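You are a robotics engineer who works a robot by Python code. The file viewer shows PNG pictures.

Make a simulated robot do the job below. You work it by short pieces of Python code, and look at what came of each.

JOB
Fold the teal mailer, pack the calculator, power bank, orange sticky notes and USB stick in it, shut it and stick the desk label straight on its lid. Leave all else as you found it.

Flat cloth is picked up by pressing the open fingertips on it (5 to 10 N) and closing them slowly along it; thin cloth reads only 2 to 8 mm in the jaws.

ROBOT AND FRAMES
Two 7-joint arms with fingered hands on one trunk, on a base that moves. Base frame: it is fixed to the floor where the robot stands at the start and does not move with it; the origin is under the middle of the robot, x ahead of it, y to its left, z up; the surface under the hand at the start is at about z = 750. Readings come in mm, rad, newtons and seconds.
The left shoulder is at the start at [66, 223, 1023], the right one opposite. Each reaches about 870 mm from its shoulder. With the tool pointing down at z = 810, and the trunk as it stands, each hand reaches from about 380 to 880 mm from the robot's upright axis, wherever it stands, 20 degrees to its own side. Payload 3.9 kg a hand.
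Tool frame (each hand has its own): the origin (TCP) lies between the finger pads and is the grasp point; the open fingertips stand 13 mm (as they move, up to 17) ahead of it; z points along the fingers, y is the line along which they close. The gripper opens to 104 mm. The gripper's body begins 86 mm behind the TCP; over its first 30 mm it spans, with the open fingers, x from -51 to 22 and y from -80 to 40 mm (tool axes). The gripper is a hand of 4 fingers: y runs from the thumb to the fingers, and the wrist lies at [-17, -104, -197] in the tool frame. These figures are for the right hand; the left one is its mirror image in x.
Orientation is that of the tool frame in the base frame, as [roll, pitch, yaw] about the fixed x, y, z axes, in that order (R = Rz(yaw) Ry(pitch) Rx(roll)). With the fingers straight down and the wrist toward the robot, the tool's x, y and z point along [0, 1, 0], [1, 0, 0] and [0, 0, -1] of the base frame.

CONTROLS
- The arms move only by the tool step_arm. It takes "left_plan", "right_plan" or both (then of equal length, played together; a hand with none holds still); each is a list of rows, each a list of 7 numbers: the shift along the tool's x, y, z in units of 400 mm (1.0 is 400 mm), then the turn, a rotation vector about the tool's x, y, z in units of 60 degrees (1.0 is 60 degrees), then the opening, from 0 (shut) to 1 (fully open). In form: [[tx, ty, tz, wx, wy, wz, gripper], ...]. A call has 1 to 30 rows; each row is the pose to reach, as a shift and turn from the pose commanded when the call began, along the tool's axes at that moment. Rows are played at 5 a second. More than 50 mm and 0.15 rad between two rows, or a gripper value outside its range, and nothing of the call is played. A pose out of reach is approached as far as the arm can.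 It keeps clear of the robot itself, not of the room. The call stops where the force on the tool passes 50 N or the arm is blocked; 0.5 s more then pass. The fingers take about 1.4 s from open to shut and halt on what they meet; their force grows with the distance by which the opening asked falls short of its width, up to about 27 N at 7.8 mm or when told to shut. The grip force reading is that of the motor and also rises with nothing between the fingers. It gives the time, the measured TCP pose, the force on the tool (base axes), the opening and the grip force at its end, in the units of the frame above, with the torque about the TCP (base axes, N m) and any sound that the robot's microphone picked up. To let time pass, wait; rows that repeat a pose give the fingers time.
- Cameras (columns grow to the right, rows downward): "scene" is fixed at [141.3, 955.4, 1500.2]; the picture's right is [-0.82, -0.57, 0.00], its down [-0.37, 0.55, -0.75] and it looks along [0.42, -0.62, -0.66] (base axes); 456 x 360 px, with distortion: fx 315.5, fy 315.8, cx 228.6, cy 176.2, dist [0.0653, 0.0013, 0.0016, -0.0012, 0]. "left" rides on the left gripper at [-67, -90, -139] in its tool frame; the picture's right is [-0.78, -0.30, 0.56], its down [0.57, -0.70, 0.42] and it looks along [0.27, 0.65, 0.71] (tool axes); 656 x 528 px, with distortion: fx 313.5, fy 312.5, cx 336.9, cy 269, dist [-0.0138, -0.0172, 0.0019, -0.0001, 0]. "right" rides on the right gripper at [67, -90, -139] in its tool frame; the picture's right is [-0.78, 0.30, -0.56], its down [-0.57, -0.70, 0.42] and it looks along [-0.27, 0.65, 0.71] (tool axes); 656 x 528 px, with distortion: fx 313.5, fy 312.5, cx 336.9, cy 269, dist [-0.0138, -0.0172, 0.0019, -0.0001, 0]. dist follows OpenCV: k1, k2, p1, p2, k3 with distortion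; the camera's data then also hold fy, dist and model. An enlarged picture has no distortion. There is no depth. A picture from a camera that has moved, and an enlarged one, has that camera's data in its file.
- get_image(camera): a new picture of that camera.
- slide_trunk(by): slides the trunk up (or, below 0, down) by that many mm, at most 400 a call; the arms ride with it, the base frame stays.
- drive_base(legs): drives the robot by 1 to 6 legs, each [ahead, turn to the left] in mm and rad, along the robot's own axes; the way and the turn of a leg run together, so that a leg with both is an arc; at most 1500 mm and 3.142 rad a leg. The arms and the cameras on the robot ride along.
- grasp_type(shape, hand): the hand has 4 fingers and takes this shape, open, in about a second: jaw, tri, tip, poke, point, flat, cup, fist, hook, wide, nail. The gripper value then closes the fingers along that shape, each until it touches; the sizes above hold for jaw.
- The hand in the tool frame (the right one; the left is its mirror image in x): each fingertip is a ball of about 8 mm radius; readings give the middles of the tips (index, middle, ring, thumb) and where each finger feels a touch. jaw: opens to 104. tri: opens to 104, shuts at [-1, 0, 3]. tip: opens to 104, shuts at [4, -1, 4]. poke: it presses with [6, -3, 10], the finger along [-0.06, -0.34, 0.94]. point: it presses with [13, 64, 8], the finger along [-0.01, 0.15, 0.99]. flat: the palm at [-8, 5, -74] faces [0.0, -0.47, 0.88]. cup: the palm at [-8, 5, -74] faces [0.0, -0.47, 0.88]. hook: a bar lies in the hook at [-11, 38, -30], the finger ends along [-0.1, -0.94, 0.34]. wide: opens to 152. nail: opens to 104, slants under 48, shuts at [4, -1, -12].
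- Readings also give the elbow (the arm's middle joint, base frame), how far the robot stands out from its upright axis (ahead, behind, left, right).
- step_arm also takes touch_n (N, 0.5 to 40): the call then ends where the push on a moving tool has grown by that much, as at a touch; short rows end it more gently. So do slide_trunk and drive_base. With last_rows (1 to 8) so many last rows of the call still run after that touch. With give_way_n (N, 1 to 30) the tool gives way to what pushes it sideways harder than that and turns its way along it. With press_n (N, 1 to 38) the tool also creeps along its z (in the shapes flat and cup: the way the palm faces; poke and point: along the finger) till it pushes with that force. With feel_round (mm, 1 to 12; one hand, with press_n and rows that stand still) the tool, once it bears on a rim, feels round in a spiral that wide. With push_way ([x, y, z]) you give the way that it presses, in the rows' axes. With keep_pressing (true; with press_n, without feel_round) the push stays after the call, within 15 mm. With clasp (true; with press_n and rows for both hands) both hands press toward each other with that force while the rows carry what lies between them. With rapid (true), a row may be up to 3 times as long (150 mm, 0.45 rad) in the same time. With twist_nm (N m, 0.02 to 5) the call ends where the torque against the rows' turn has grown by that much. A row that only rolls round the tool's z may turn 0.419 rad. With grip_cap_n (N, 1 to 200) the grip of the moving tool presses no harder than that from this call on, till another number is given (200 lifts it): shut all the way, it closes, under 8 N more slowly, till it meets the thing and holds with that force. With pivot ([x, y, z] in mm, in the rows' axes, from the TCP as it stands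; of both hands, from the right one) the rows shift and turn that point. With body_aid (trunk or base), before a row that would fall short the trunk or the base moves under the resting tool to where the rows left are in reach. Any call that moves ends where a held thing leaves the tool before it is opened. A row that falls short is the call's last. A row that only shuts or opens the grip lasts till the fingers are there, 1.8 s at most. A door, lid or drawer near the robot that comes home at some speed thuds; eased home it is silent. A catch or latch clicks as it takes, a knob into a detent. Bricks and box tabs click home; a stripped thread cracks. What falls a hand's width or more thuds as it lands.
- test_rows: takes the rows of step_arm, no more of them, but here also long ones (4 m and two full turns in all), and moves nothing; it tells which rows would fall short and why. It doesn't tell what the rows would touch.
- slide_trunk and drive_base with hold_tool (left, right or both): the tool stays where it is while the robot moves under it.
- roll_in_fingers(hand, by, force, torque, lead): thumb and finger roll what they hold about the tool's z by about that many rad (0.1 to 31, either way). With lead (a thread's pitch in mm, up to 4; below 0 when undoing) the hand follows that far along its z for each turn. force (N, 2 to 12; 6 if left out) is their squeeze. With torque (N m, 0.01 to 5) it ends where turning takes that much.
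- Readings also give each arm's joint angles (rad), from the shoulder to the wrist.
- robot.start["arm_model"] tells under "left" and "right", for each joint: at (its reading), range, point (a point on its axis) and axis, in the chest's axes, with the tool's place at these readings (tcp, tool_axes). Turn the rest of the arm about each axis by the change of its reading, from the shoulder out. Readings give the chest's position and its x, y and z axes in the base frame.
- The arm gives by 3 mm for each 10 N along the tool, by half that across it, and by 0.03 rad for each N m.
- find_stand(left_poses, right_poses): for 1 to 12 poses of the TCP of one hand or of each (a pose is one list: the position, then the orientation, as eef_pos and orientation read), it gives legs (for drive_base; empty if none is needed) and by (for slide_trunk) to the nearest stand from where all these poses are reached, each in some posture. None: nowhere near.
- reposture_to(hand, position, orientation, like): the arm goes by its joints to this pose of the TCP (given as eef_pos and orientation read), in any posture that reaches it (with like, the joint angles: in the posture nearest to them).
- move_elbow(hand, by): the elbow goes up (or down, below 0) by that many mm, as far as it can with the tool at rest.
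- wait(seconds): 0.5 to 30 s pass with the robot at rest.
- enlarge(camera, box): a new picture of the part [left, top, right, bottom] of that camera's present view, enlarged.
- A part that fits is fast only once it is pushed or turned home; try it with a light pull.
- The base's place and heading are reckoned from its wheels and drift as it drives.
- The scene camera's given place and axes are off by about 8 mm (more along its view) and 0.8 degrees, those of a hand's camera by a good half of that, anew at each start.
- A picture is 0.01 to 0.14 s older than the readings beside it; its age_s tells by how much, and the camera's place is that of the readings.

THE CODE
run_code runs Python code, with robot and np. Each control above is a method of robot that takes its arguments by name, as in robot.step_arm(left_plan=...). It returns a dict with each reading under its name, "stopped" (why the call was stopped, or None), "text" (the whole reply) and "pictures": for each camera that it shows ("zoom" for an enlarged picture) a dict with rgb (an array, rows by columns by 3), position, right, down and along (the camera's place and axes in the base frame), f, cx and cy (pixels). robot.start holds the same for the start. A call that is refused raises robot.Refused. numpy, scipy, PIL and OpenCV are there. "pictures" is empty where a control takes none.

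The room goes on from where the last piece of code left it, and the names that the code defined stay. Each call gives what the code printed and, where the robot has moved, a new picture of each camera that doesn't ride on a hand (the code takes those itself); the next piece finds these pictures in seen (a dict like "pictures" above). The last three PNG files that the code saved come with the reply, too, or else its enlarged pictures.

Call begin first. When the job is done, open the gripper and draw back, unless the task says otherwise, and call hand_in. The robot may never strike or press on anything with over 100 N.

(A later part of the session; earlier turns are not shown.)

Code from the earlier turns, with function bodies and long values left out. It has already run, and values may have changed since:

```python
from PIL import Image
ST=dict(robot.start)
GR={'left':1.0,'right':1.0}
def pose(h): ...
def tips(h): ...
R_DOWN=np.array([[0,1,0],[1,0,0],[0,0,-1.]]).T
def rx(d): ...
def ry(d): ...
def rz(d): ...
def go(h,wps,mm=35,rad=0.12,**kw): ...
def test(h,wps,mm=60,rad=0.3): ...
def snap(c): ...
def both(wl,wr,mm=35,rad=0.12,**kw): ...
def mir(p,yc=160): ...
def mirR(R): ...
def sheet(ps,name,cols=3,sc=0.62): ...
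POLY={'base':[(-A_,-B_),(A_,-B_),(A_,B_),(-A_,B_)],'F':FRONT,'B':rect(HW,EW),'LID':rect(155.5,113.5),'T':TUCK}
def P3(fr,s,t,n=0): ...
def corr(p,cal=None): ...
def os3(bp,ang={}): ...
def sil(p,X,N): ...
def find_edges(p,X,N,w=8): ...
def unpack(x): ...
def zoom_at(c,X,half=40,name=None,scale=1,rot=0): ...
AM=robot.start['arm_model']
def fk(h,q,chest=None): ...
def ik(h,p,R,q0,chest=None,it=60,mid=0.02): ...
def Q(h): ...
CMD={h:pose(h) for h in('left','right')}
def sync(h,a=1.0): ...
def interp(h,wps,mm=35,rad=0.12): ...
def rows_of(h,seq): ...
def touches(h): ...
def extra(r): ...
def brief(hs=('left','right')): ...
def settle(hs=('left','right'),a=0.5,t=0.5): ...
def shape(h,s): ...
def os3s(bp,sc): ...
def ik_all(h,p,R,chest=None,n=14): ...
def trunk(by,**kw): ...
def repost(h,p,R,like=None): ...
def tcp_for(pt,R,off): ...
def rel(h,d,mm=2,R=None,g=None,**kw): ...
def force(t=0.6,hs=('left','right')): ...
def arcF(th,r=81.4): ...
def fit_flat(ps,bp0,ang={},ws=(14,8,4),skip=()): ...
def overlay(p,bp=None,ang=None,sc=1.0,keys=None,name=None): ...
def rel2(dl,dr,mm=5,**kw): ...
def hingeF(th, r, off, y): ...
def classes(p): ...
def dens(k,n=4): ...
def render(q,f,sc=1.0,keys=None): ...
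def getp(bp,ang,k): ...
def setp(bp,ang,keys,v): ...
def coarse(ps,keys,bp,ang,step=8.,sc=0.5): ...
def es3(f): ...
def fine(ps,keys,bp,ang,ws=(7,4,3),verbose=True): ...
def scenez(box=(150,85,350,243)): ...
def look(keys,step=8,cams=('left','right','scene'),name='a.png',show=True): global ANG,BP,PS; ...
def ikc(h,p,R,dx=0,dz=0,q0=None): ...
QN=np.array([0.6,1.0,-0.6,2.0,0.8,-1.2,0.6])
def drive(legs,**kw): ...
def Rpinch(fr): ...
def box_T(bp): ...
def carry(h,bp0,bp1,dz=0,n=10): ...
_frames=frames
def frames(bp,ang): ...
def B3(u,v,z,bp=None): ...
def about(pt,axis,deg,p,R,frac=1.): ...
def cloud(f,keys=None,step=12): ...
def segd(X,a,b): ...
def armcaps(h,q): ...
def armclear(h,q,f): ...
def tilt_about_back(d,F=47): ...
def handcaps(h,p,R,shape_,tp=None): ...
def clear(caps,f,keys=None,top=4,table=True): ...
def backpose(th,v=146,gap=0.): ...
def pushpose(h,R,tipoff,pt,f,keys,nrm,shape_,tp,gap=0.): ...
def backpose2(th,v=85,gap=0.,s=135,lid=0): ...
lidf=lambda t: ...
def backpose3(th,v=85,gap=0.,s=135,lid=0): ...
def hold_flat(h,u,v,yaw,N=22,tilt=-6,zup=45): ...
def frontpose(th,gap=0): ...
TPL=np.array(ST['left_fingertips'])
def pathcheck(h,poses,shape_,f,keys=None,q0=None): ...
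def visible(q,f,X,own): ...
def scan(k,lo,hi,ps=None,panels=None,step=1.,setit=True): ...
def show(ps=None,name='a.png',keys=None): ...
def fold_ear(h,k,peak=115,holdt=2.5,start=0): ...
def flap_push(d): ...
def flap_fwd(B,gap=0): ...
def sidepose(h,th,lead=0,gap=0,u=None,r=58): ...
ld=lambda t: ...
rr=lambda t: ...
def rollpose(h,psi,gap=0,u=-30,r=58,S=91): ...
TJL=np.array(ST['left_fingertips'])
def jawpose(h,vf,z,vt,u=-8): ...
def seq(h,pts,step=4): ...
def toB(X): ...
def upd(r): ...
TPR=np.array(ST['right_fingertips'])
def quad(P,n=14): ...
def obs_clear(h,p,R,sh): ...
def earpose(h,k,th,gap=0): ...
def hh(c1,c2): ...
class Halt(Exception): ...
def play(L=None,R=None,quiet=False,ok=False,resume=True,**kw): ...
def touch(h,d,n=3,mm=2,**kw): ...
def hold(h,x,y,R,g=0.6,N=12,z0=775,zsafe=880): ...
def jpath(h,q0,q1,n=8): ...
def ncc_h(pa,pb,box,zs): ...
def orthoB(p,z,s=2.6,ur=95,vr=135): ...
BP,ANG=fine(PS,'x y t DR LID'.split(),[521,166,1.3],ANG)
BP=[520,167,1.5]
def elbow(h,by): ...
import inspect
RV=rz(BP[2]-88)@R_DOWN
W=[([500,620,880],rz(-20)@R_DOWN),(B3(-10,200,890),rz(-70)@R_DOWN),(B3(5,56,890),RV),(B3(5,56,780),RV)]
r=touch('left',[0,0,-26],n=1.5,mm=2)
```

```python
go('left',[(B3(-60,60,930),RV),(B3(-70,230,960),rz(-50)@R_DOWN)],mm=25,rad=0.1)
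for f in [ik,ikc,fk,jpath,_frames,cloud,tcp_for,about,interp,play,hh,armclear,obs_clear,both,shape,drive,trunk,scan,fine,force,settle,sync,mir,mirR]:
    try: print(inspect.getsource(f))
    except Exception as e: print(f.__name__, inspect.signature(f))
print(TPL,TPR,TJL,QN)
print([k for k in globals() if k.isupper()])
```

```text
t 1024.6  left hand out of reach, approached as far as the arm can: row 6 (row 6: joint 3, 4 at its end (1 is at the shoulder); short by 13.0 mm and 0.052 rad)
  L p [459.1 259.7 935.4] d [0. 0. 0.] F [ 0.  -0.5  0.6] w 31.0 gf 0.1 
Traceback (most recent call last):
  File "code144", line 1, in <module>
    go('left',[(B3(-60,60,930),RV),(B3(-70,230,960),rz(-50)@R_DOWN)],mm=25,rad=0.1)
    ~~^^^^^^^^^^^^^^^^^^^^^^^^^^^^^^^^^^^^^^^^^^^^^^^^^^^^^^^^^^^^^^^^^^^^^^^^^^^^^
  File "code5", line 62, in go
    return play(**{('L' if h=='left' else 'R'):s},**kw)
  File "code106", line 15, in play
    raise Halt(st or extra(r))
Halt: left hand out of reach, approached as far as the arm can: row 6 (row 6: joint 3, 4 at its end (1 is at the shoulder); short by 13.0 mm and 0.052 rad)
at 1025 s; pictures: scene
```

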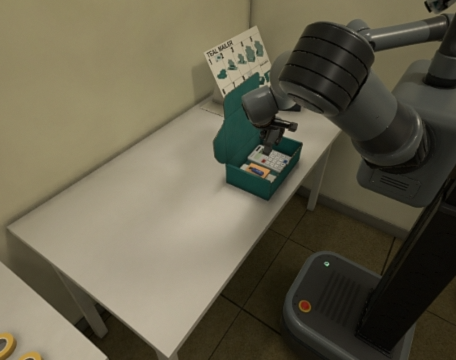

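```python
import inspect
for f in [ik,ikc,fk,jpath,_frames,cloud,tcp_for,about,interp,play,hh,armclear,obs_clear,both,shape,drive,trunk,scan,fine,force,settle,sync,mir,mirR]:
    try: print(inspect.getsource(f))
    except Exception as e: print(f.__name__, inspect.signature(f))
print(TPL,TPR,TJL,QN)
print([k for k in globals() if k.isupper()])
print(Q('left'),ST['left_elbow'],Q('right'),ST['right_elbow'])
```

```text
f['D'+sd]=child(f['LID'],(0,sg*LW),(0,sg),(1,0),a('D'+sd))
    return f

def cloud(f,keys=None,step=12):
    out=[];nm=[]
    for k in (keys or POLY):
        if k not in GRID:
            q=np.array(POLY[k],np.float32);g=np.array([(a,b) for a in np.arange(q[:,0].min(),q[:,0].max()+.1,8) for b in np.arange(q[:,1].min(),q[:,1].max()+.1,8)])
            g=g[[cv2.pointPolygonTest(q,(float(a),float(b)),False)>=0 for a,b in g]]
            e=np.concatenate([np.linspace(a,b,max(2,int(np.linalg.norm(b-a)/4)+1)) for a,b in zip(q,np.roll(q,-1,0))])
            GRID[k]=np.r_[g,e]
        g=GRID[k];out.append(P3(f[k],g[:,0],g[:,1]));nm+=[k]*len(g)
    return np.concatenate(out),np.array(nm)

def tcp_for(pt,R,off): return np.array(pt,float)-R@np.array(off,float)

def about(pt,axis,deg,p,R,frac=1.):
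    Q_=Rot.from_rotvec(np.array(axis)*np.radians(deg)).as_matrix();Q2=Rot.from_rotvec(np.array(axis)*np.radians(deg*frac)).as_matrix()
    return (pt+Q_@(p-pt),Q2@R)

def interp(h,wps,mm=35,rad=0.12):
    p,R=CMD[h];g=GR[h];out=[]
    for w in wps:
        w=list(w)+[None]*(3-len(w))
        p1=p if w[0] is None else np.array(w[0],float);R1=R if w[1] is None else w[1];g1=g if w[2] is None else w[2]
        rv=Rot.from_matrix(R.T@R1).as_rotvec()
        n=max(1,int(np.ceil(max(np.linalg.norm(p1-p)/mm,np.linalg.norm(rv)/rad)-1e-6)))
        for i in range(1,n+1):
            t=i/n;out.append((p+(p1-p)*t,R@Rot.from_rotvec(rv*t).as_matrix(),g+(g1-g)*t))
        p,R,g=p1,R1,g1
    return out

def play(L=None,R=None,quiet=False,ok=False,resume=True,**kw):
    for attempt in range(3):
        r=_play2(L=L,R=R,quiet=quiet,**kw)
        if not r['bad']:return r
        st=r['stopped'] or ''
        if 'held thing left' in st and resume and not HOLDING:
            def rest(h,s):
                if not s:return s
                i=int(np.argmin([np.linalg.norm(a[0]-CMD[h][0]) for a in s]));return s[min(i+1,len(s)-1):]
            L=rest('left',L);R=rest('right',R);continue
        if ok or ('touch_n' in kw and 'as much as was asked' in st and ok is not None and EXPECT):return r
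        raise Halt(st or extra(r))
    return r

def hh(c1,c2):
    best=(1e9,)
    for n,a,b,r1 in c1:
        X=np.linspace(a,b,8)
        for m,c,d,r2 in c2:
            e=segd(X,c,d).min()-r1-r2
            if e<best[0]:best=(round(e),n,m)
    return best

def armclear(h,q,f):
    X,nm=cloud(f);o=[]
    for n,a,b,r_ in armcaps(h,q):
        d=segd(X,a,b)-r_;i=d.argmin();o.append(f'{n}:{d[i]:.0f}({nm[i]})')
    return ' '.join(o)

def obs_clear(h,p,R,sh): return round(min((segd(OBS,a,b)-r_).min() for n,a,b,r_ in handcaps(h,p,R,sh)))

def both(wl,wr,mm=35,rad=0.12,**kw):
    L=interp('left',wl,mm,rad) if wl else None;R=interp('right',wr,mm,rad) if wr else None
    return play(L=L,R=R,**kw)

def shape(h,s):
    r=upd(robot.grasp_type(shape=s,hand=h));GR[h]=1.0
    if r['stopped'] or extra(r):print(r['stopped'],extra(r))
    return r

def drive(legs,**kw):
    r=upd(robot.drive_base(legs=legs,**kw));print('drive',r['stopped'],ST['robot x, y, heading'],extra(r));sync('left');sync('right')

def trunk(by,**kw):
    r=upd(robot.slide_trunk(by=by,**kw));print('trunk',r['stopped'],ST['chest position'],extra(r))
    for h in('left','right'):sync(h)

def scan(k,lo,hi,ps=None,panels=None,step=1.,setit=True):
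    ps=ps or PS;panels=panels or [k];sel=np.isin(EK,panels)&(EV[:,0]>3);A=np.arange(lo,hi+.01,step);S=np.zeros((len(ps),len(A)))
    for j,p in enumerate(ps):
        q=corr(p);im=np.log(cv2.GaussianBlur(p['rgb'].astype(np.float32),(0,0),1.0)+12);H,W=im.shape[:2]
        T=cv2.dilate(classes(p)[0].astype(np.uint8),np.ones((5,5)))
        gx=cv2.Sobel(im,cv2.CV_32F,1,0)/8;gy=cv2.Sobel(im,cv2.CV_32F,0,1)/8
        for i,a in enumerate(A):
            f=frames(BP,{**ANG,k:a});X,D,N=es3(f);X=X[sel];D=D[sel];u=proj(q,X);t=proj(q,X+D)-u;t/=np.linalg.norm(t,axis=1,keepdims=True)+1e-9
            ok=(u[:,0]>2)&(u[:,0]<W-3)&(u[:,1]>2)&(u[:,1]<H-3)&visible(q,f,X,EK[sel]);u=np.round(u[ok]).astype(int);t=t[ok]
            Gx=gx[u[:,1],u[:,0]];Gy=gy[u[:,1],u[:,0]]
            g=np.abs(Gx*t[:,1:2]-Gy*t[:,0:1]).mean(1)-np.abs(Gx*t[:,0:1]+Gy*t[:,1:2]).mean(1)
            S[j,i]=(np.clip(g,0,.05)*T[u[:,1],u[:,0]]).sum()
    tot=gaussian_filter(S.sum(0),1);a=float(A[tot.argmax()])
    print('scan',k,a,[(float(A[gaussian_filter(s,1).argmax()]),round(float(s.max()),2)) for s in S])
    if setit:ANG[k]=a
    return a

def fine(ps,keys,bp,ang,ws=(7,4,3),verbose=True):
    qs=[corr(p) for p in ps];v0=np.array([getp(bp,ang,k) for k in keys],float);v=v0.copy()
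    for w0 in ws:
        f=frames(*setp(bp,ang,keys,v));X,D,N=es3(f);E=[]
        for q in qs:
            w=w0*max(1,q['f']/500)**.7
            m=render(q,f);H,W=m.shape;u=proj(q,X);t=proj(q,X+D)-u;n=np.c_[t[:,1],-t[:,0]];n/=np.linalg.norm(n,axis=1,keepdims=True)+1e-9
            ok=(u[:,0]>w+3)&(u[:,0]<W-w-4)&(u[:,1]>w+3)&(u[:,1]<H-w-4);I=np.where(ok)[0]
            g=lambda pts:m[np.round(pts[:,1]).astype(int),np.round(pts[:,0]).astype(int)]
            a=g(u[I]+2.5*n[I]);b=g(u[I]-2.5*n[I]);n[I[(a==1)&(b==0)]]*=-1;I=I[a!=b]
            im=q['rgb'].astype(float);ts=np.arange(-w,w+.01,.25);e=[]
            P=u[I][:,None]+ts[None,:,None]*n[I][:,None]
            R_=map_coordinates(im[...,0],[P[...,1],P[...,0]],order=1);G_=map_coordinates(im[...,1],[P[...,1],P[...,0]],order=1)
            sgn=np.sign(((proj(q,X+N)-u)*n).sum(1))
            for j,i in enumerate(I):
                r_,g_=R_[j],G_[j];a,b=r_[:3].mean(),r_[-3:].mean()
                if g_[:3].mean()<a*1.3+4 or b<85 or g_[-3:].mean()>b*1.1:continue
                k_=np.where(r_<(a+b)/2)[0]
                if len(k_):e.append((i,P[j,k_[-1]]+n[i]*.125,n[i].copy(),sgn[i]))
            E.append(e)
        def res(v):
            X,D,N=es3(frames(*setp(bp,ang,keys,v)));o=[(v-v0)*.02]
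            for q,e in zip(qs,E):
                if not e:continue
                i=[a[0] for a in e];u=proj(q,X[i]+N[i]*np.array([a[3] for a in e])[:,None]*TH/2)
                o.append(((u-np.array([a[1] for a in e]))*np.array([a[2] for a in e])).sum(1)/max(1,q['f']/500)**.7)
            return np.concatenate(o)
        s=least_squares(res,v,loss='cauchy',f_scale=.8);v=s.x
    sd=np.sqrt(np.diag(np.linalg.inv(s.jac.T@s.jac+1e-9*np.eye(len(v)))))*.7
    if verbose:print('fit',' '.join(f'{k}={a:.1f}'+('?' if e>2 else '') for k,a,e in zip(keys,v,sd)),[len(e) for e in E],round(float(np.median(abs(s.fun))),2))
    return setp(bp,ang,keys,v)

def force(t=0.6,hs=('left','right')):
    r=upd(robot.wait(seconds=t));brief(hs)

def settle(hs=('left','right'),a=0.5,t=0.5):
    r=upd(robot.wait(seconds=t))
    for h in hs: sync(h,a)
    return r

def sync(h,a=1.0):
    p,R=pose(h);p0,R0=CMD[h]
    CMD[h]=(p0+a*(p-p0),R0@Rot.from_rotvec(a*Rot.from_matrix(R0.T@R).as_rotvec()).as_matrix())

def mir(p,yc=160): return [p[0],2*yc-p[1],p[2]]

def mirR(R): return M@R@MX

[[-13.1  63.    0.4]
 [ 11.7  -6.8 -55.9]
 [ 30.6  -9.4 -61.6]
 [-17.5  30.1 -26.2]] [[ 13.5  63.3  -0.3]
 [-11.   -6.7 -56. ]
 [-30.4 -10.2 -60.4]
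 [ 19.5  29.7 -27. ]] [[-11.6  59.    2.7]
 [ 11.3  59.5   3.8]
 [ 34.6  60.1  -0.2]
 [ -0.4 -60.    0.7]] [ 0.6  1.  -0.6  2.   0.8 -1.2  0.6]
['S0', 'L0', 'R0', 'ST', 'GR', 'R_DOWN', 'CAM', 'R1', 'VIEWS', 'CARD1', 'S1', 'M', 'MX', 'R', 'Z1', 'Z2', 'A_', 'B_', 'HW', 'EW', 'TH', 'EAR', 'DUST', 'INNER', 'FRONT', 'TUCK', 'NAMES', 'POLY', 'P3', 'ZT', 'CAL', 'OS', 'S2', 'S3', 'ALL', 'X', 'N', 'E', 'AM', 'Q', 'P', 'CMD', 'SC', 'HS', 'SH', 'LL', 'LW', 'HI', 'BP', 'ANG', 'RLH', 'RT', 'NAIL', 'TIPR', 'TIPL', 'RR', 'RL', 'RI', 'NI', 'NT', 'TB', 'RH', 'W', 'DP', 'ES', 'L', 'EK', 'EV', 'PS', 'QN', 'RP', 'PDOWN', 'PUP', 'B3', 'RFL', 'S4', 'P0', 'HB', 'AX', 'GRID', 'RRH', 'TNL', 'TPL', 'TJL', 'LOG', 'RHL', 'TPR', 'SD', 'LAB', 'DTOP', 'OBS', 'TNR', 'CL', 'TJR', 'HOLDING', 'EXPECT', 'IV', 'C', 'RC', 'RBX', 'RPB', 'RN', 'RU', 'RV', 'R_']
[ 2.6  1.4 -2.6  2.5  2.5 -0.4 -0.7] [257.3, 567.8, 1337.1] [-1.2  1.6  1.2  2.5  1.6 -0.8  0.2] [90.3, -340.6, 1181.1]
at 1025 s; pictures: none, as the robot has not moved
```

```python
ANG['T']=0
f=frames(BP,ANG)
def flap_tip(sd,D,s=50,t=50,lid=None):
    a={**ANG,'D'+sd:D}
    if lid is not None:a['LID']=lid
    return P3(frames(BP,a)['D'+sd],s,t,-9.5),frames(BP,a)
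RB=rz(BP[2])
def Rpush(h,th=60,yaw=0):
    R=rz(yaw)@rx(-th)@R_DOWN
    return RB@(R if h=='left' else mirR(R))
TP={'left':TPL,'right':TPR}
poses=[]
for D in(0,60,112):
    pt,ff=flap_tip('L',D);R=Rpush('left');poses.append(('pushL%d'%D,'left',tcp_for(pt,R,TPL[0]),R,ff,'point',TPL))
for yaw,tl in((60,-20),(75,-30),(45,-15)):
    R=RB@rz(yaw)@ry(tl)@R_DOWN;poses.append(('holdR%d'%yaw,'right',tcp_for(B3(-35,6,760),R,TPR[0]),R,f,'point',TPR))
for n,h,p,R,ff,sh,tp in poses:
    o=[]
    for dx,dz in((-120,0),(-170,0),(-220,0),(-170,60),(-170,-60)):
        q0=QN if h=='left' else QN*np.array([1,1,1,1,1,1,1])
        q,e,m,el=ikc(h,p,R,dx,dz,q0);o.append(f'e{e:.0f} m{m:.2f} el{np.round(el).astype(int).tolist()}')
    print(n,np.round(p),' | '.join(o));print('    ',clear(handcaps(h,p,R,sh,tp),ff,top=6))
print(np.array(AM['left']['range']).T,np.array(AM['right']['range']).T)
```

```text
pushL0 [557. 339. 870.] e0 m0.60 el[107, 591, 921] | e0 m0.81 el[103, 571, 922] | e0 m1.04 el[100, 546, 932] | e0 m0.92 el[101, 558, 969] | e0 m0.73 el[112, 581, 878]
     idx:1(DL) th:14(DL) mid:26(DL) palm:36(DL) ring:41(DL) th0:61(DL)
pushL60 [510. 322. 873.] e0 m0.41 el[67, 601, 923] | e0 m0.59 el[63, 586, 918] | e0 m0.79 el[58, 566, 921] | e0 m0.70 el[59, 576, 967] | e0 m0.51 el[74, 595, 873]
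     idx:1(DL) th:11(DL) mid:34(DL) palm:48(DL) ring:50(DL) th0:60(DL)
pushL112 [499. 278. 874.] e0 m0.34 el[69, 589, 910] | e0 m0.51 el[64, 575, 908] | e0 m0.71 el[57, 557, 912] | e0 m0.62 el[58, 568, 960] | e0 m0.43 el[78, 583, 861]
     idx:1(DL) ring:25(SL) th:31(DL) mid:35(SL) palm:67(SL) th0:78(DL)
holdR60 [469. 113. 738.] e0 m0.49 el[151, -276, 951] | e0 m0.65 el[136, -259, 956] | e0 m0.85 el[117, -233, 957] | e0 m0.80 el[148, -247, 1013] | e0 m0.54 el[134, -266, 904]
     flange:-19(SR) palm:-14(IR) th0:-12(F) th:-9(F) idx:1(base) mid:3(base)
holdR75 [486. 115. 728.] e0 m0.76 el[155, -241, 915] | e0 m0.98 el[137, -208, 909] | e0 m0.90 el[124, -170, 915] | e0 m0.91 el[137, -179, 952] | e0 m0.83 el[140, -227, 867]
     th0:-15(FR) palm:-13(FR) mid:-8(base) ring:-7(base) flange:-2(SR) idx:1(base)
holdR45 [453. 119. 743.] e0 m0.40 el[123, -259, 916] | e0 m0.55 el[107, -244, 920] | e0 m0.71 el[92, -227, 928] | e0 m0.70 el[101, -230, 963] | e0 m0.42 el[118, -254, 877]
     palm:-14(F) th:-10(F) mid:1(F) flange:1(F) idx:1(base) th0:4(F)
[[-1.2 -0.4 -2.6  0.  -2.9 -2.  -3. ]
 [ 3.   2.6  2.6  2.5  2.9  2.   3. ]] [[-1.2 -0.4 -2.6  0.  -2.9 -2.  -3. ]
 [ 3.   2.6  2.6  2.5  2.9  2.   3. ]]
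at 1025 s; pictures: none, as the robot has not moved
```

```python
drive([[-165,0]]);trunk(40)
brief()
pl=np.array([400,400,960.]);Rl=rz(-30)@R_DOWN
pr=np.array([400,-70,960.]);Rr=rz(30)@R_DOWN
for h,p,R in(('left',pl,Rl),('right',pr,Rr)):
    q,e,m,el=ik(h,p,R,QN);print(h,np.round(q,2),e,m,el);jpath(h,Q(h),q)
```

```text
drive None [-88.4, 163.0, -0.008] 
trunk None [-85.5, 159.5, 1152.3] 
  L p [292.5 261.5 975.4] d [0. 0. 0.] F [-0.1 -0.5 -0.1] w 31.0 gf 0.0 
  R p [ 325.5 -131.6  989.1] d [0. 0. 0.] F [-0.1  0.1 -0.5] w 63.9 gf 0.1 
left [ 0.1  1.  -0.   2.4  1.1 -1.4  0.3] 4.881025114264289e-13 0.1287960378313766 [  43.2  625.3 1003.6]
[292. 259. 977.] [  91.  570. 1378.] | [269. 234. 950.] [ 143.  566. 1348.] | [256. 204. 937.] [ 184.  569. 1299.] | [258. 174. 940.] [ 206.  577. 1235.] | [284. 160. 955.] [ 204.  590. 1164.] | [331. 184. 973.] [ 174.  604. 1096.] | [381. 263. 976.] [ 119.  617. 1039.] | [400. 400. 960.] [  43.  625. 1004.] | 
right [ 0.2  0.8 -0.   2.4  0.9 -1.6  0.2] 4.273476754053965e-13 0.1337758712525905 [  57.4 -273.1  963.5]
[ 325. -131.  990.] [ -76. -343. 1221.] | [ 328. -172.  992.] [ -94. -345. 1187.] | [ 331. -198.  987.] [-101. -344. 1145.] | [ 337. -206.  977.] [ -93. -341. 1100.] | [ 349. -196.  964.] [ -72. -333. 1055.] | [ 365. -168.  955.] [ -38. -319. 1015.] | [ 384. -125.  953.] [   6. -300.  983.] | [400. -70. 960.] [  57. -273.  963.] |
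at 1028 s; pictures: scene
```

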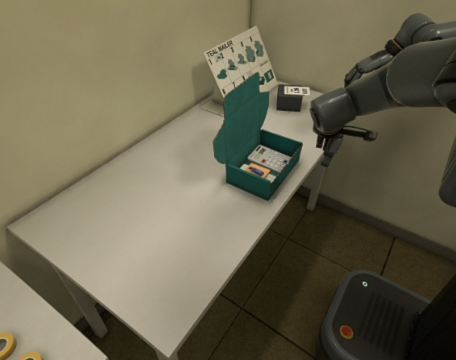

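```python
pl=np.array([440,440,930.]);Rl=rz(-25)@R_DOWN
pr=np.array([430,-100,930.]);Rr=rz(30)@R_DOWN
for h,p,R in(('right',pr,Rr),('left',pl,Rl)):
    q,e,m,el=ik(h,p,R,QN);repost(h,p,R,q)
shape('left','point');shape('right','poke')
print(ST['left_fingertips'],ST['right_fingertips'])
look('x y t LID DL DR T',step=4)
```

```text
None 
  R p [430.3 -99.5 929.4] d [ 0.3  0.5 -0.6] F [-0.5  0.  -0.3] w 63.9 gf 0.0 
[0.21, 1.38, -0.26, 2.26, 1.21, -1.02, 0.3] [44.1, -341.3, 1096.7]
None 
  L p [440.1 439.4 930. ] d [ 0.1 -0.6  0. ] F [ 0.   0.2 -0.3] w 31.0 gf 0.1 
[0.18, 1.42, -0.24, 2.23, 1.2, -0.99, 0.37] [41.8, 665.9, 1105.0]
[[-13.1, 63.3, -0.9], [10.5, -6.7, -55.6], [30.2, -8.4, -61.2], [-17.7, 29.8, -25.9]] [[6.9, 5.3, 4.3], [-10.6, -2.4, -39.9], [-30.1, -6.4, -49.3], [12.4, 0.4, -36.0]]
fit x=524.8 y=164.6 t=1.2 LID=0.3 DL=6.0 DR=0.8 T=1.9 [126, 112, 111] 0.47
at 1039 s; pictures: scene, a.png
```

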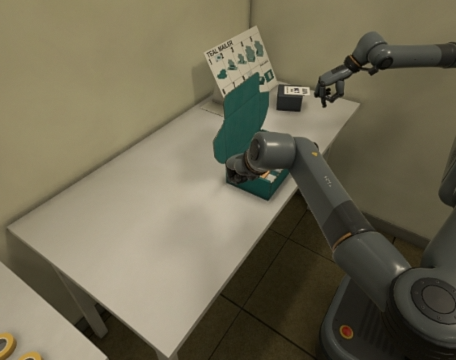

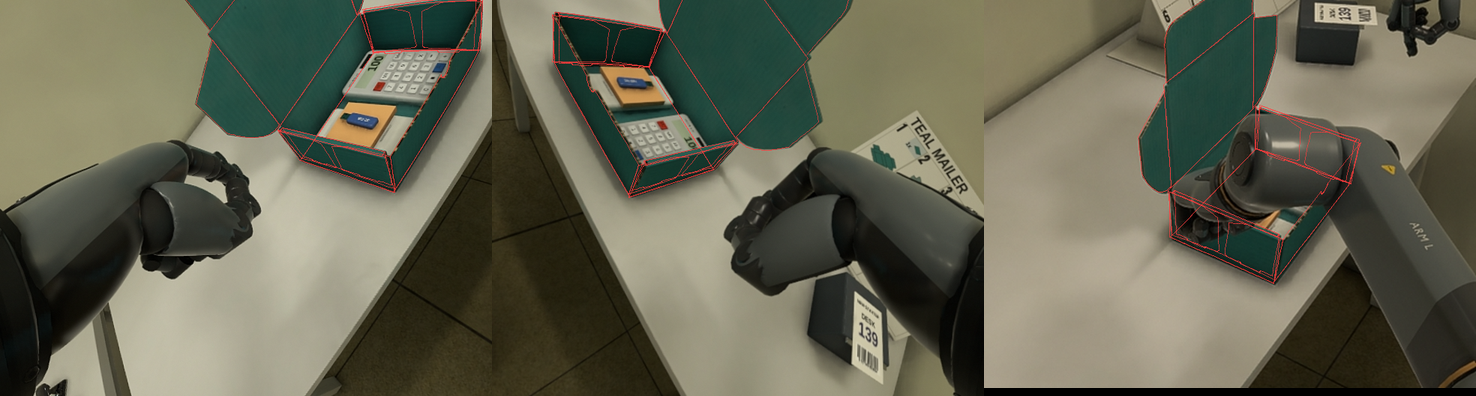

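```python
TKR=np.array(ST['right_fingertips'],float);TKL=TKR*[-1,1,1]
f=frames(BP,ANG);RB=rz(BP[2])
for yaw in(45,60,75):
  for tl in(-15,-5,5):
    R=RB@rz(yaw)@ry(tl)@R_DOWN;p=tcp_for(B3(-30,6,760),R,TKR[0]);q,e,m,el=ik('right',p,R,Q('right'))
    print(yaw,tl,f'e{e:.0f} m{m:.2f}',clear(handcaps('right',p,R,'poke',TKR),f,[k for k in POLY if k!='base'],top=5,table=False),armclear('right',q,f))
RHO=RB@rz(60)@ry(-5)@R_DOWN
go('right',[(tcp_for(B3(-45,-30,900),RHO,TKR[0]),RHO)],mm=30);settle(['right'])
p=snap('right');orthoB(p,765).save('b.png')
```

```text
45 -15 e0 m0.77 th0:-2(F) flange:8(F) th:8(F) palm:23(F) wrist:28(F) fore:229(F) fore2:71(F) wrist:3(F) cam:66(F)
45 -5 e0 m0.81 th0:9(F) th:17(F) flange:26(F) palm:38(F) idx:43(F) fore:207(F) fore2:78(F) wrist:22(F) cam:66(F)
45 5 e0 m0.88 th0:19(F) th:26(F) flange:42(F) idx:43(F) palm:51(F) fore:188(SR) fore2:87(F) wrist:39(F) cam:69(F)
60 -15 e0 m0.83 th0:6(F) th:13(F) flange:17(F) wrist:24(HR) palm:32(F) fore:222(SR) fore2:68(F) wrist:8(HR) cam:51(F)
60 -5 e0 m0.87 th0:13(F) th:20(F) flange:35(F) palm:43(F) idx:43(F) fore:204(SR) fore2:81(F) wrist:29(F) cam:58(F)
60 5 e0 m0.95 th0:20(F) th:27(F) idx:43(F) flange:50(F) palm:51(F) fore:186(SR) fore2:93(F) wrist:46(F) cam:65(F)
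75 -15 e0 m0.99 th0:14(F) flange:17(HR) th:21(F) wrist:24(SR) cam:33(F) fore:204(SR) fore2:78(HR) wrist:6(HR) cam:33(F)
75 -5 e0 m0.99 th0:18(F) th:25(F) flange:41(IR) idx:43(F) palm:44(F) fore:193(SR) fore2:93(F) wrist:31(HR) cam:47(F)
75 5 e0 m0.94 th0:21(F) th:28(F) idx:43(F) palm:47(F) ring:58(B) fore:180(SR) fore2:104(F) wrist:55(F) cam:61(F)
t 1041.0  
  R p [482.  122.2 904.1] d [-1.8 -3.2  0.3] F [ 0.7 -0.2 -0.2] w 0.0 gf 0.1
at 1041 s; pictures: scene, b.png
```

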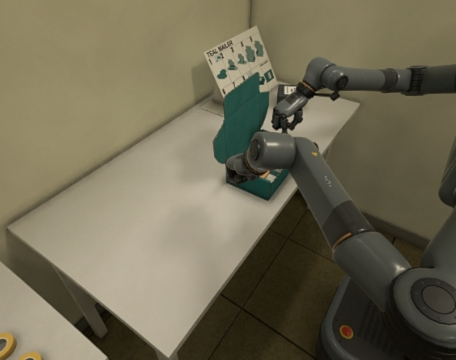

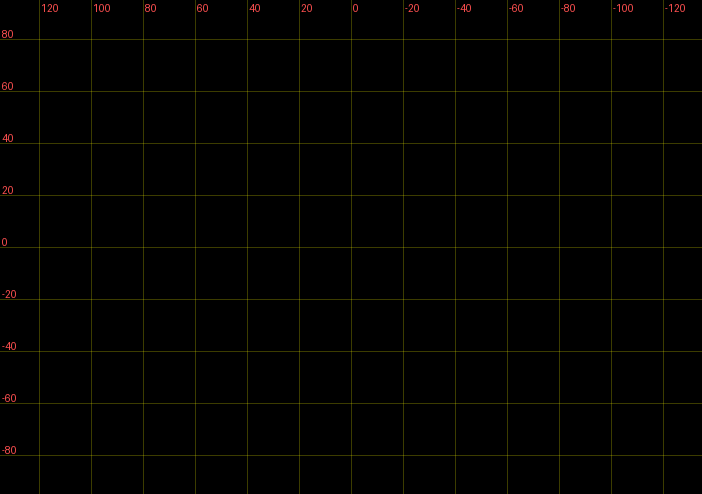

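```python
print(ST['right_fingertips'],GR)
Image.fromarray(p['rgb'].astype(np.uint8)).save('a.png')
```

```text
[[6.9, -0.1, 3.2], [-11.3, -2.6, -45.9], [-29.6, -7.1, -53.1], [8.1, -3.8, -39.7]] {'left': 1.0, 'right': 1.0}
at 1041 s; pictures: a.png
```

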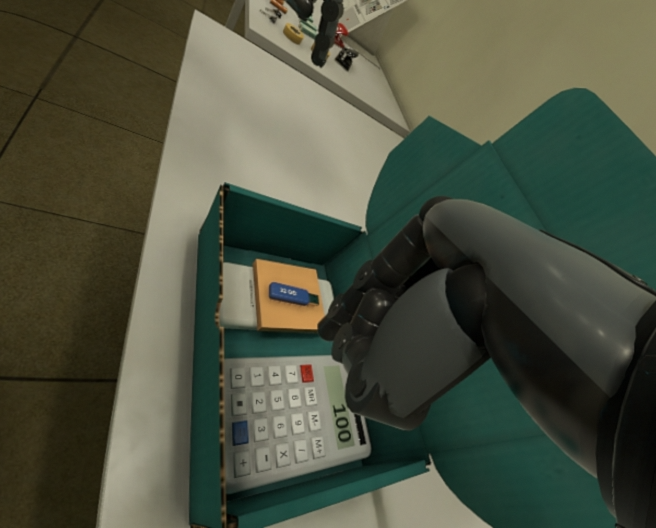

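```python
TKR=np.array(ST['right_fingertips'],float);TKL=TKR*[-1,1,1]
look('x y t',step=0,show=False)
p=snap('right');sheet([orthoB(p,15),orthoB(p,27)],'b.png',2,1)
```

```text
fit x=524.4 y=164.4 t=1.4 [124, 99, 106] 0.38
at 1041 s; pictures: b.png
```

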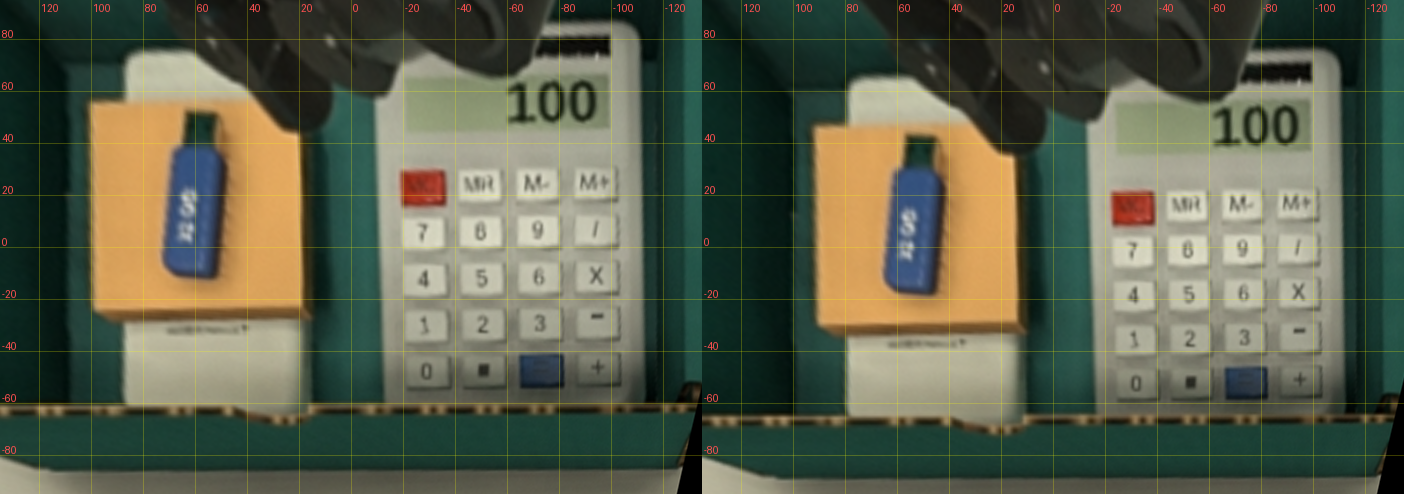

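```python
RB=rz(BP[2]);f=frames(BP,ANG);KW=[k for k in POLY if k!='base']
RHO=RB@rz(78)@ry(-8)@R_DOWN
ph=tcp_for(B3(-38,1.5,760),RHO,TKR[0]);print(clear(handcaps('right',ph,RHO,'poke',TKR),f,KW,top=5,table=False))
go('right',[(ph+[0,0,120],RHO),(ph+[0,0,40],RHO)],mm=20);settle(['right'])
go('right',[(ph+[0,0,22],RHO)],mm=8);settle(['right']);print(toB(tips('right')[0]))
zoom_at('right',B3(-38,1.5,760),130,'b.png');
```

```text
th0:11(F) th:18(F) flange:34(HR) palm:35(F) idx:36(F)
t 1043.2  
  R p [493.5 163.  802.4] d [ 0.4 -0.4 -0.8] F [-0.4 -0.2  0.7] w 0.0 gf 0.1 
t 1044.8  
  R p [494.6 163.8 785.2] d [1.5 0.4 0. ] F [-0.2  0.2  0.4] w 0.0 gf 0.0 
[-36.5   1.9  32.8]
at 1045 s; pictures: scene, b.png
```

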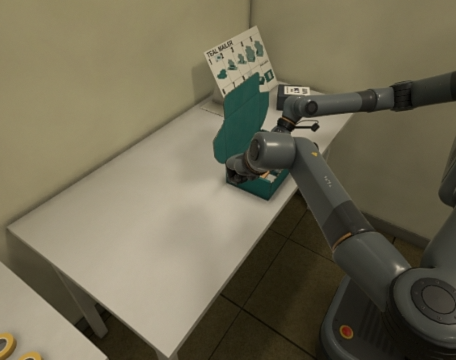

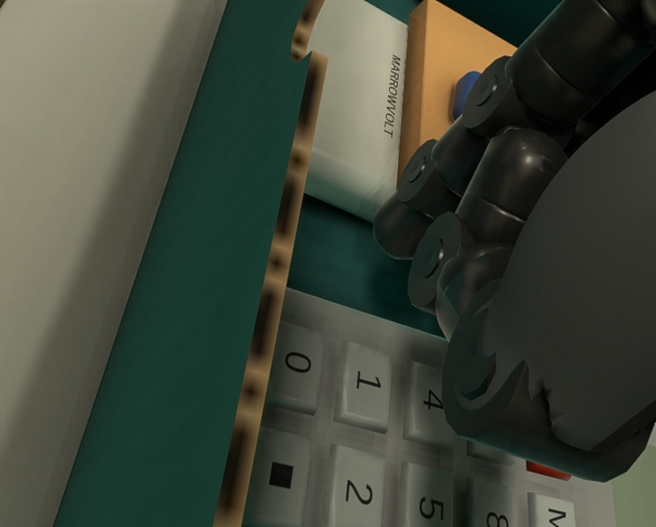

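```python
r=touch('right',[0,0,-28],n=2,mm=2);brief(['right']);print(toB(tips('right')[0]))
zoom_at('right',B3(-38,1.5,760),130,'b.png');
```

```text
t 1048.3 STOP: stopped in row 13 (right hand): the force on the tool changed by as much as was asked; the commanded pose now  
  R p [492.6 164.8 764.2] d [0. 0. 0.] F [0.  0.1 1.5] w 0.0 gf 0.0 {'idx': [482.4, 170.6, 753.0]}
  R p [492.6 164.8 764.2] d [0. 0. 0.] F [0.  0.1 1.5] w 0.0 gf 0.0 {'idx': [482.4, 170.6, 753.0]}
[-38.5   2.9  11.5]
at 1048 s; pictures: scene, b.png
```

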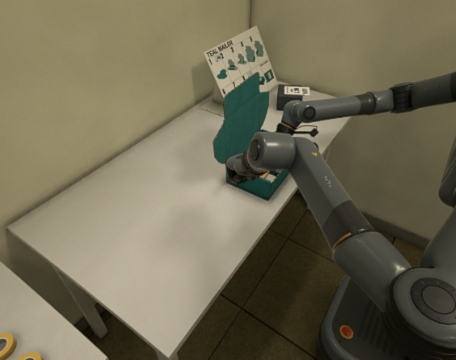

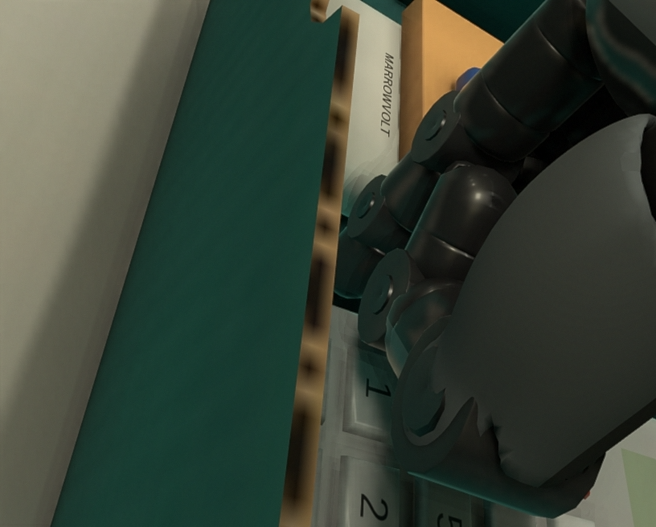

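```python
RPL=Rpush('left',62)
pt,ff=flap_tip('L',ANG['DL'],50,52);p0=tcp_for(pt+RB@[10,0,0],RPL,TPL[0])
pa=p0+RB@[0,50,15]
for p_ in(pa,p0):print(clear(handcaps('left',p_,RPL,'point',TPL),ff,KW,top=4))
print(test('left',[(pa,RPL),(p0,RPL)])['text'])
go('left',[(pa,RPL)],mm=25,rad=0.12);settle(['left']);go('left',[(p0,RPL)],mm=12);settle(['left'])
go('right',[(None,)]*6,press_n=20,keep_pressing=True,push_way=(CMD['right'][1].T@[0,0,-1]).tolist());force()
print(ST['right_fingertips'],Q('left'))
look('x y t LID DL',step=0)
```

```text
idx:28(DL) th:43(DL) mid:59(DL) ring:74(DL)
th:2(DL) idx:11(DL) mid:20(DL) palm:33(DL)
every row is in reach
left fingertips at the last pose, as now bent (base frame): [[627.0, 334.0, 883.0], [555.0, 393.0, 888.0], [552.0, 406.0, 873.0], [593.0, 354.0, 899.0]]
every row is in reach
left fingertips at the last pose, as now bent (base frame): [[627.0, 334.0, 883.0], [555.0, 393.0, 888.0], [552.0, 406.0, 873.0], [593.0, 354.0, 899.0]]
t 1050.8  
  L p [563.2 386.  887.5] d [ 1.2 -2.1  0.8] F [-1.1  0.9 -0.2] w 0.2 gf 0.1 
t 1052.9  
  L p [562.3 338.8 872.5] d [-0.9  0.6  0.8] F [-1.1  0.5  0.5] w 0.2 gf 0.1 
t 1054.9  
  R p [496.  166.6 763.7] d [0. 0. 0.] F [-1.4 -1.8 19.7] w 0.0 gf 0.1 {'idx': [485.2, 171.8, 754.3]}
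  L p [561.8 338.6 873.2] d [-0.9  0.1  1.1] F [ 1.1 -0.7 -0.7] w 0.2 gf 0.0 
  R p [496.  167.  764.1] d [0.  0.4 0.4] F [-1.7 -1.9 20. ] w 0.0 gf 0.0 {'idx': [485.9, 172.3, 752.7]}
[[7.4, -2.0, 3.2], [-11.3, -2.6, -45.9], [-29.6, -7.1, -53.1], [6.7, -3.9, -39.9]] [ 0.3  0.8 -0.3  1.6  1.6 -0.7  0.5]
fit x=524.4 y=164.4 t=0.9 LID=0.5 DL=6.0 [110, 77, 102] 0.57
at 1056 s; pictures: scene, a.png
```

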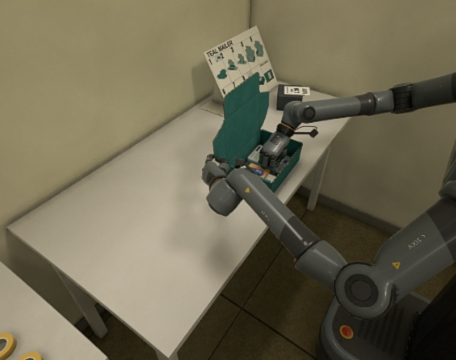

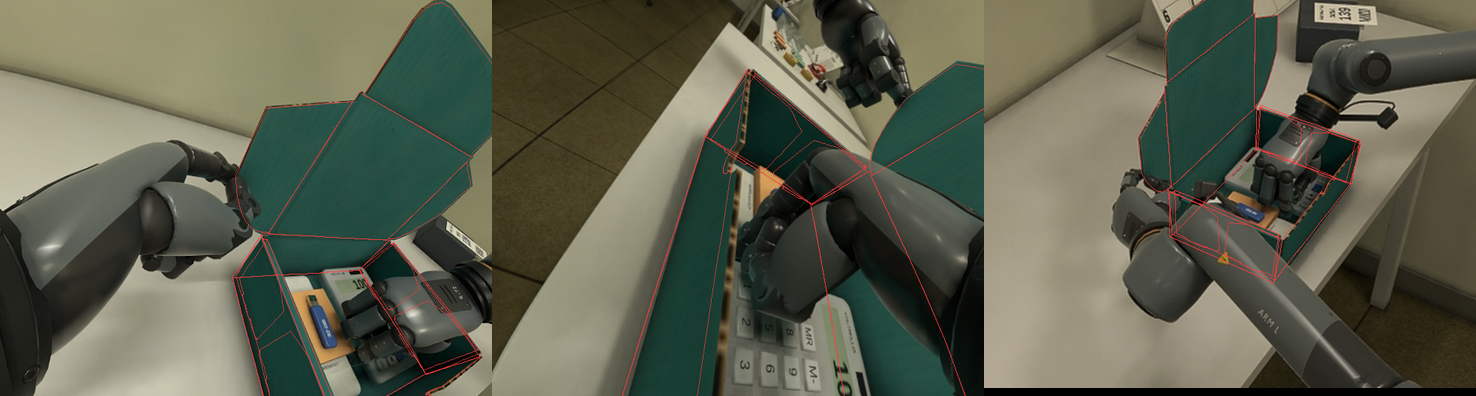

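```python
def flappath(h,sd,DL,s=50,t=52):
    R=Rpush(h,62);o=[]
    for D,lid in DL:
        pt,ff=flap_tip(sd,D,s,t,lid);o.append((tcp_for(pt,R,TP[h][0]),R))
    return o
go('left',flappath('left','L',[(6,0),(15,10),(28,16),(42,16)]),mm=5);force()
ANG.update(DL=42,LID=14)
look('B LID DL',step=6)
```

```text
t 1058.6  
  L p [510.6 331.1 865.6] d [ 0.2  1.8 -0.1] F [0.9 1.6 0.2] w 0.2 gf 0.2 {'idx': [569.9, 323.9, 876.7]}
  L p [510.5 330.6 865.5] d [ 0.1  1.3 -0.2] F [2.2 1.  0.3] w 96.1 gf 0.1 {'idx': [569.1, 323.0, 876.4]}
  R p [493.8 163.7 764.6] d [-2.2 -2.9  0.9] F [-2.6 -6.2 20.5] w 0.0 gf 0.1 {'idx': [483.9, 170.8, 753.7]}
fit B=91.1 LID=5.8 DL=33.0 [69, 55, 100] 0.66
at 1059 s; pictures: scene, a.png
```

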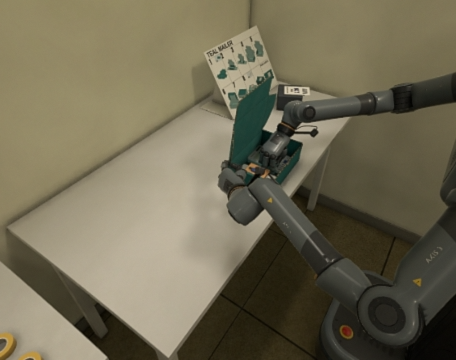

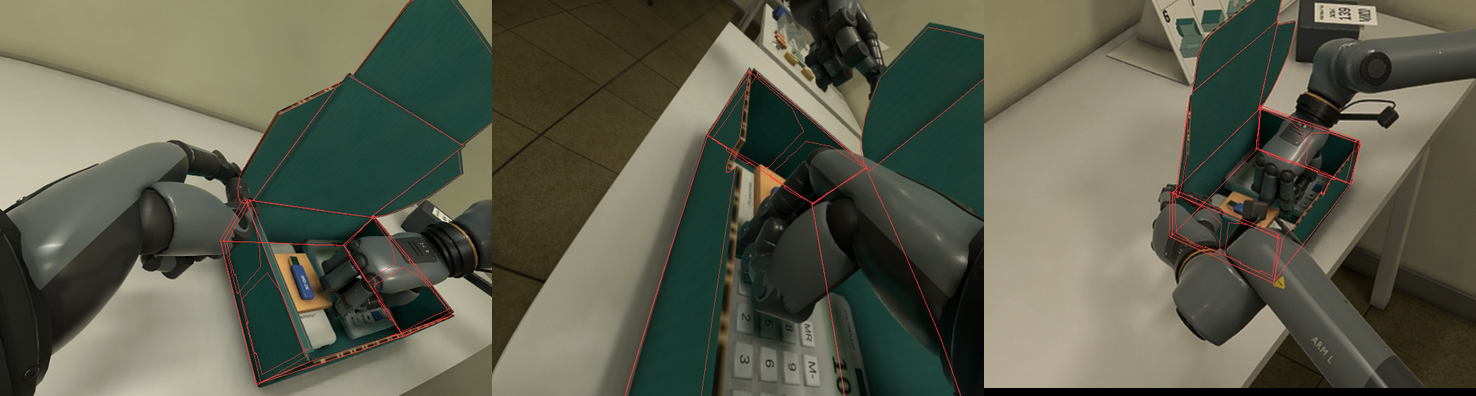

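```python
go('left',flappath('left','L',[(45,7),(60,6),(75,4),(90,2),(100,0)],s=50,t=56),mm=5);force()
ANG.update(DL=100,LID=2)
look('B LID DL',step=6);print(toB(tips('left')[0]))
```

```text
t 1062.2  
  L p [485.9 286.1 875.1] d [-1.9  0.  -0.2] F [-0.1  1.6  0.6] w 96.1 gf 0.1 {'idx': [552.3, 274.9, 888.5]}
  L p [486.1 285.6 875.5] d [-1.7 -0.5  0.2] F [-0.1  2.6  0. ] w 0.0 gf 0.2 {'idx': [554.5, 273.6, 889.1]}
  R p [493.8 163.8 763.6] d [-2.2 -2.8 -0.1] F [-3.5 -7.1 20. ] w 0.0 gf 0.0 {'idx': [484.1, 171.8, 753.8]}
fit B=92.2 LID=-0.2 DL=96.4 [107, 61, 142] 0.74
[ 25.7 115.9 137.6]
at 1063 s; pictures: scene, a.png
```

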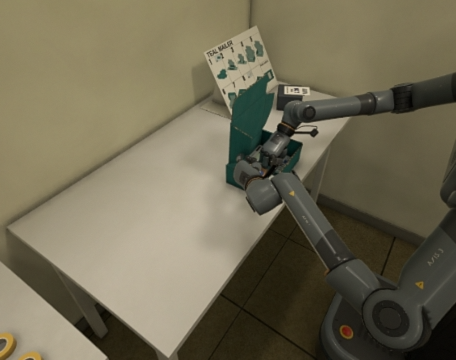

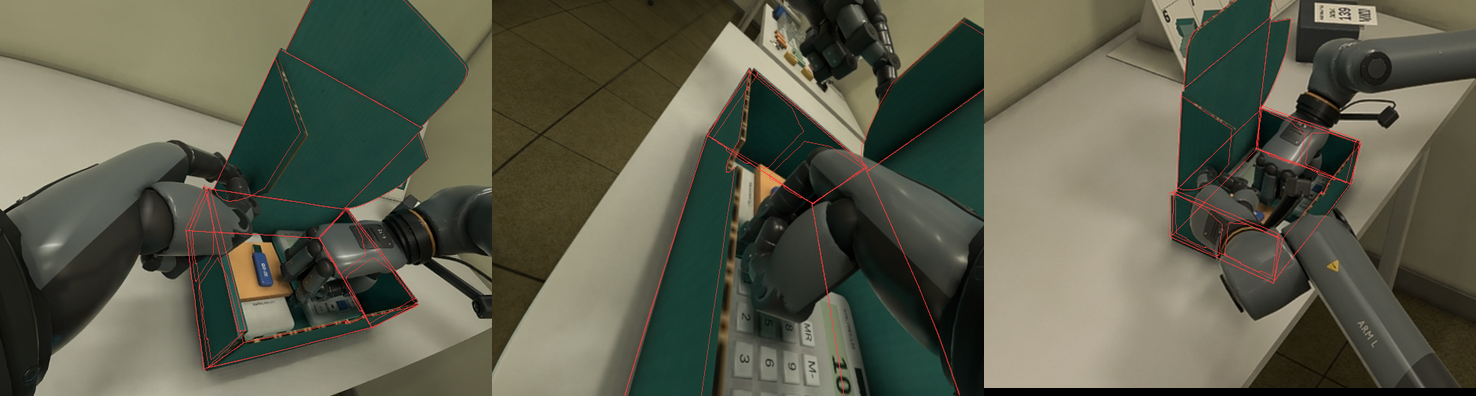

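```python
rel('left',RB@[1,-9.5,0],mm=4);force(2.0);print(toB(tips('left')[0]))
rel('left',RB@[-3,45,0],mm=8);force(1.0)
ANG.update(DL=84,LID=0)
look('B LID',step=4,show=False);scan('DL',70,100);show()
```

```text
t 1063.9  
  L p [486.9 276.6 876.9] d [-2.1  0.   1.6] F [0.4 2.4 0.4] w 0.0 gf 0.0 {'idx': [556.7, 265.9, 890.4]}
  L p [487.5 277.  875.2] d [-1.5  0.4 -0.1] F [-1.3  2.6  1.3] w 0.0 gf 0.0 {'idx': [555.7, 264.7, 888.5]}
  R p [493.8 163.8 763.6] d [-2.2 -2.8 -0.1] F [-1.3 -5.6 20. ] w 0.0 gf 0.1 {'idx': [483.9, 171.5, 752.8]}
[ 26.8 107.6 137.1]
t 1068.2  
  L p [485.4 322.3 874.4] d [ 0.4  0.8 -0.9] F [ 0.   0.2 -0.2] w 96.1 gf 0.1 
  L p [485.2 322.3 874.4] d [ 0.2  0.8 -0.9] F [ 0.2  1.  -0.6] w 96.1 gf 0.0 
  R p [493.9 163.6 763.6] d [-2.1 -3.  -0.1] F [-2.4 -6.1 21.1] w 0.0 gf 0.0 {'idx': [484.3, 171.2, 752.9]}
fit B=92.3 LID=-2.4 [155, 57, 127] 0.58
scan DL 79.0 [(80.0, 0.81), (73.0, 0.4), (77.0, 0.67)]
at 1069 s; pictures: scene, a.png
```

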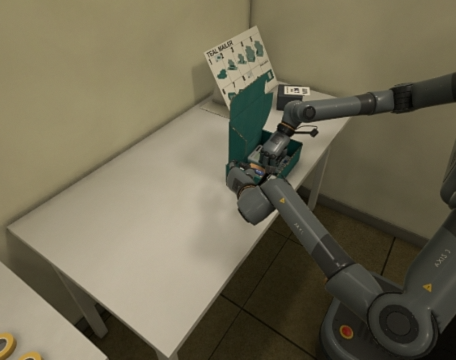

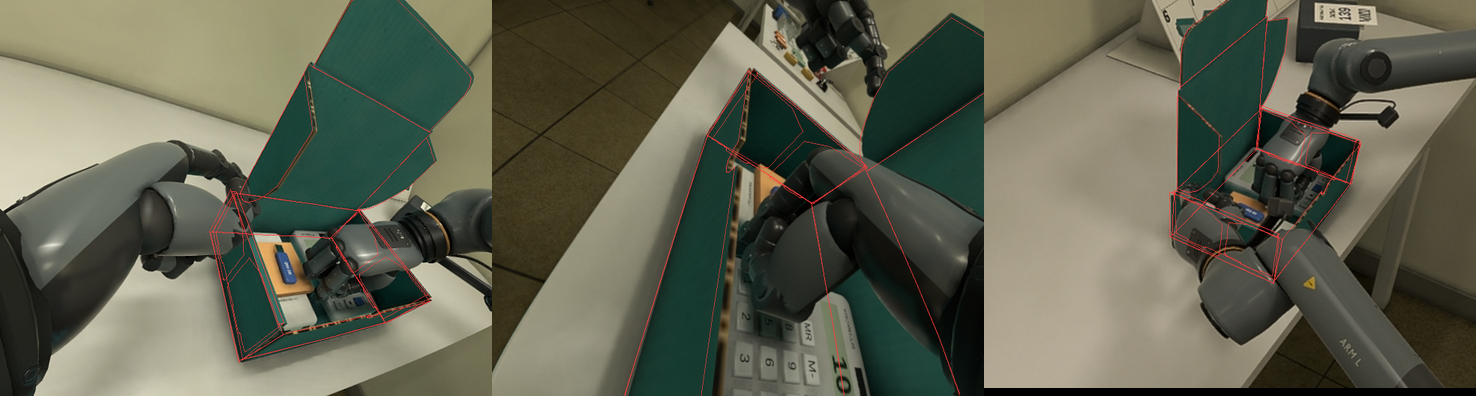

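```python
go('left',[(np.array([489.5,272,875.5]),RPL)],mm=6);force(2.0,['left']);print(toB(tips('left')[0]))
rel('left',RB@[-3,60,0],mm=8);force(1.0)
look('B LID',step=0,show=False);scan('DL',70,100);show()
```

```text
t 1071.5  
  L p [489.9 274.2 875.1] d [ 0.4  2.2 -0.4] F [ 0.3  2.  -0.4] w 0.0 gf 0.1 {'idx': [560.1, 263.7, 888.6]}
  L p [489.8 274.  875.1] d [ 0.3  2.  -0.4] F [-0.3  1.1 -0.5] w 96.1 gf 0.1 {'idx': [558.3, 262.7, 887.9]}
[ 29.3 104.9 137.1]
t 1075.5  
  L p [484.3 332.4 874.9] d [-0.8  0.5 -0.6] F [-0.1  0.   0.8] w 96.1 gf 0.1 
  L p [484.3 332.6 874. ] d [-0.8  0.7 -1.5] F [ 0.1  0.1 -1.3] w 96.1 gf 0.1 
  R p [493.9 163.7 763.6] d [-2.1 -2.9 -0.1] F [-1.9 -6.3 20.3] w 0.0 gf 0.0 {'idx': [483.7, 171.4, 752.6]}
fit B=93.1 LID=-3.2 [130, 67, 121] 0.69
scan DL 86.0 [(89.0, 0.75), (86.0, 0.4), (84.0, 0.77)]
at 1076 s; pictures: scene, a.png
```

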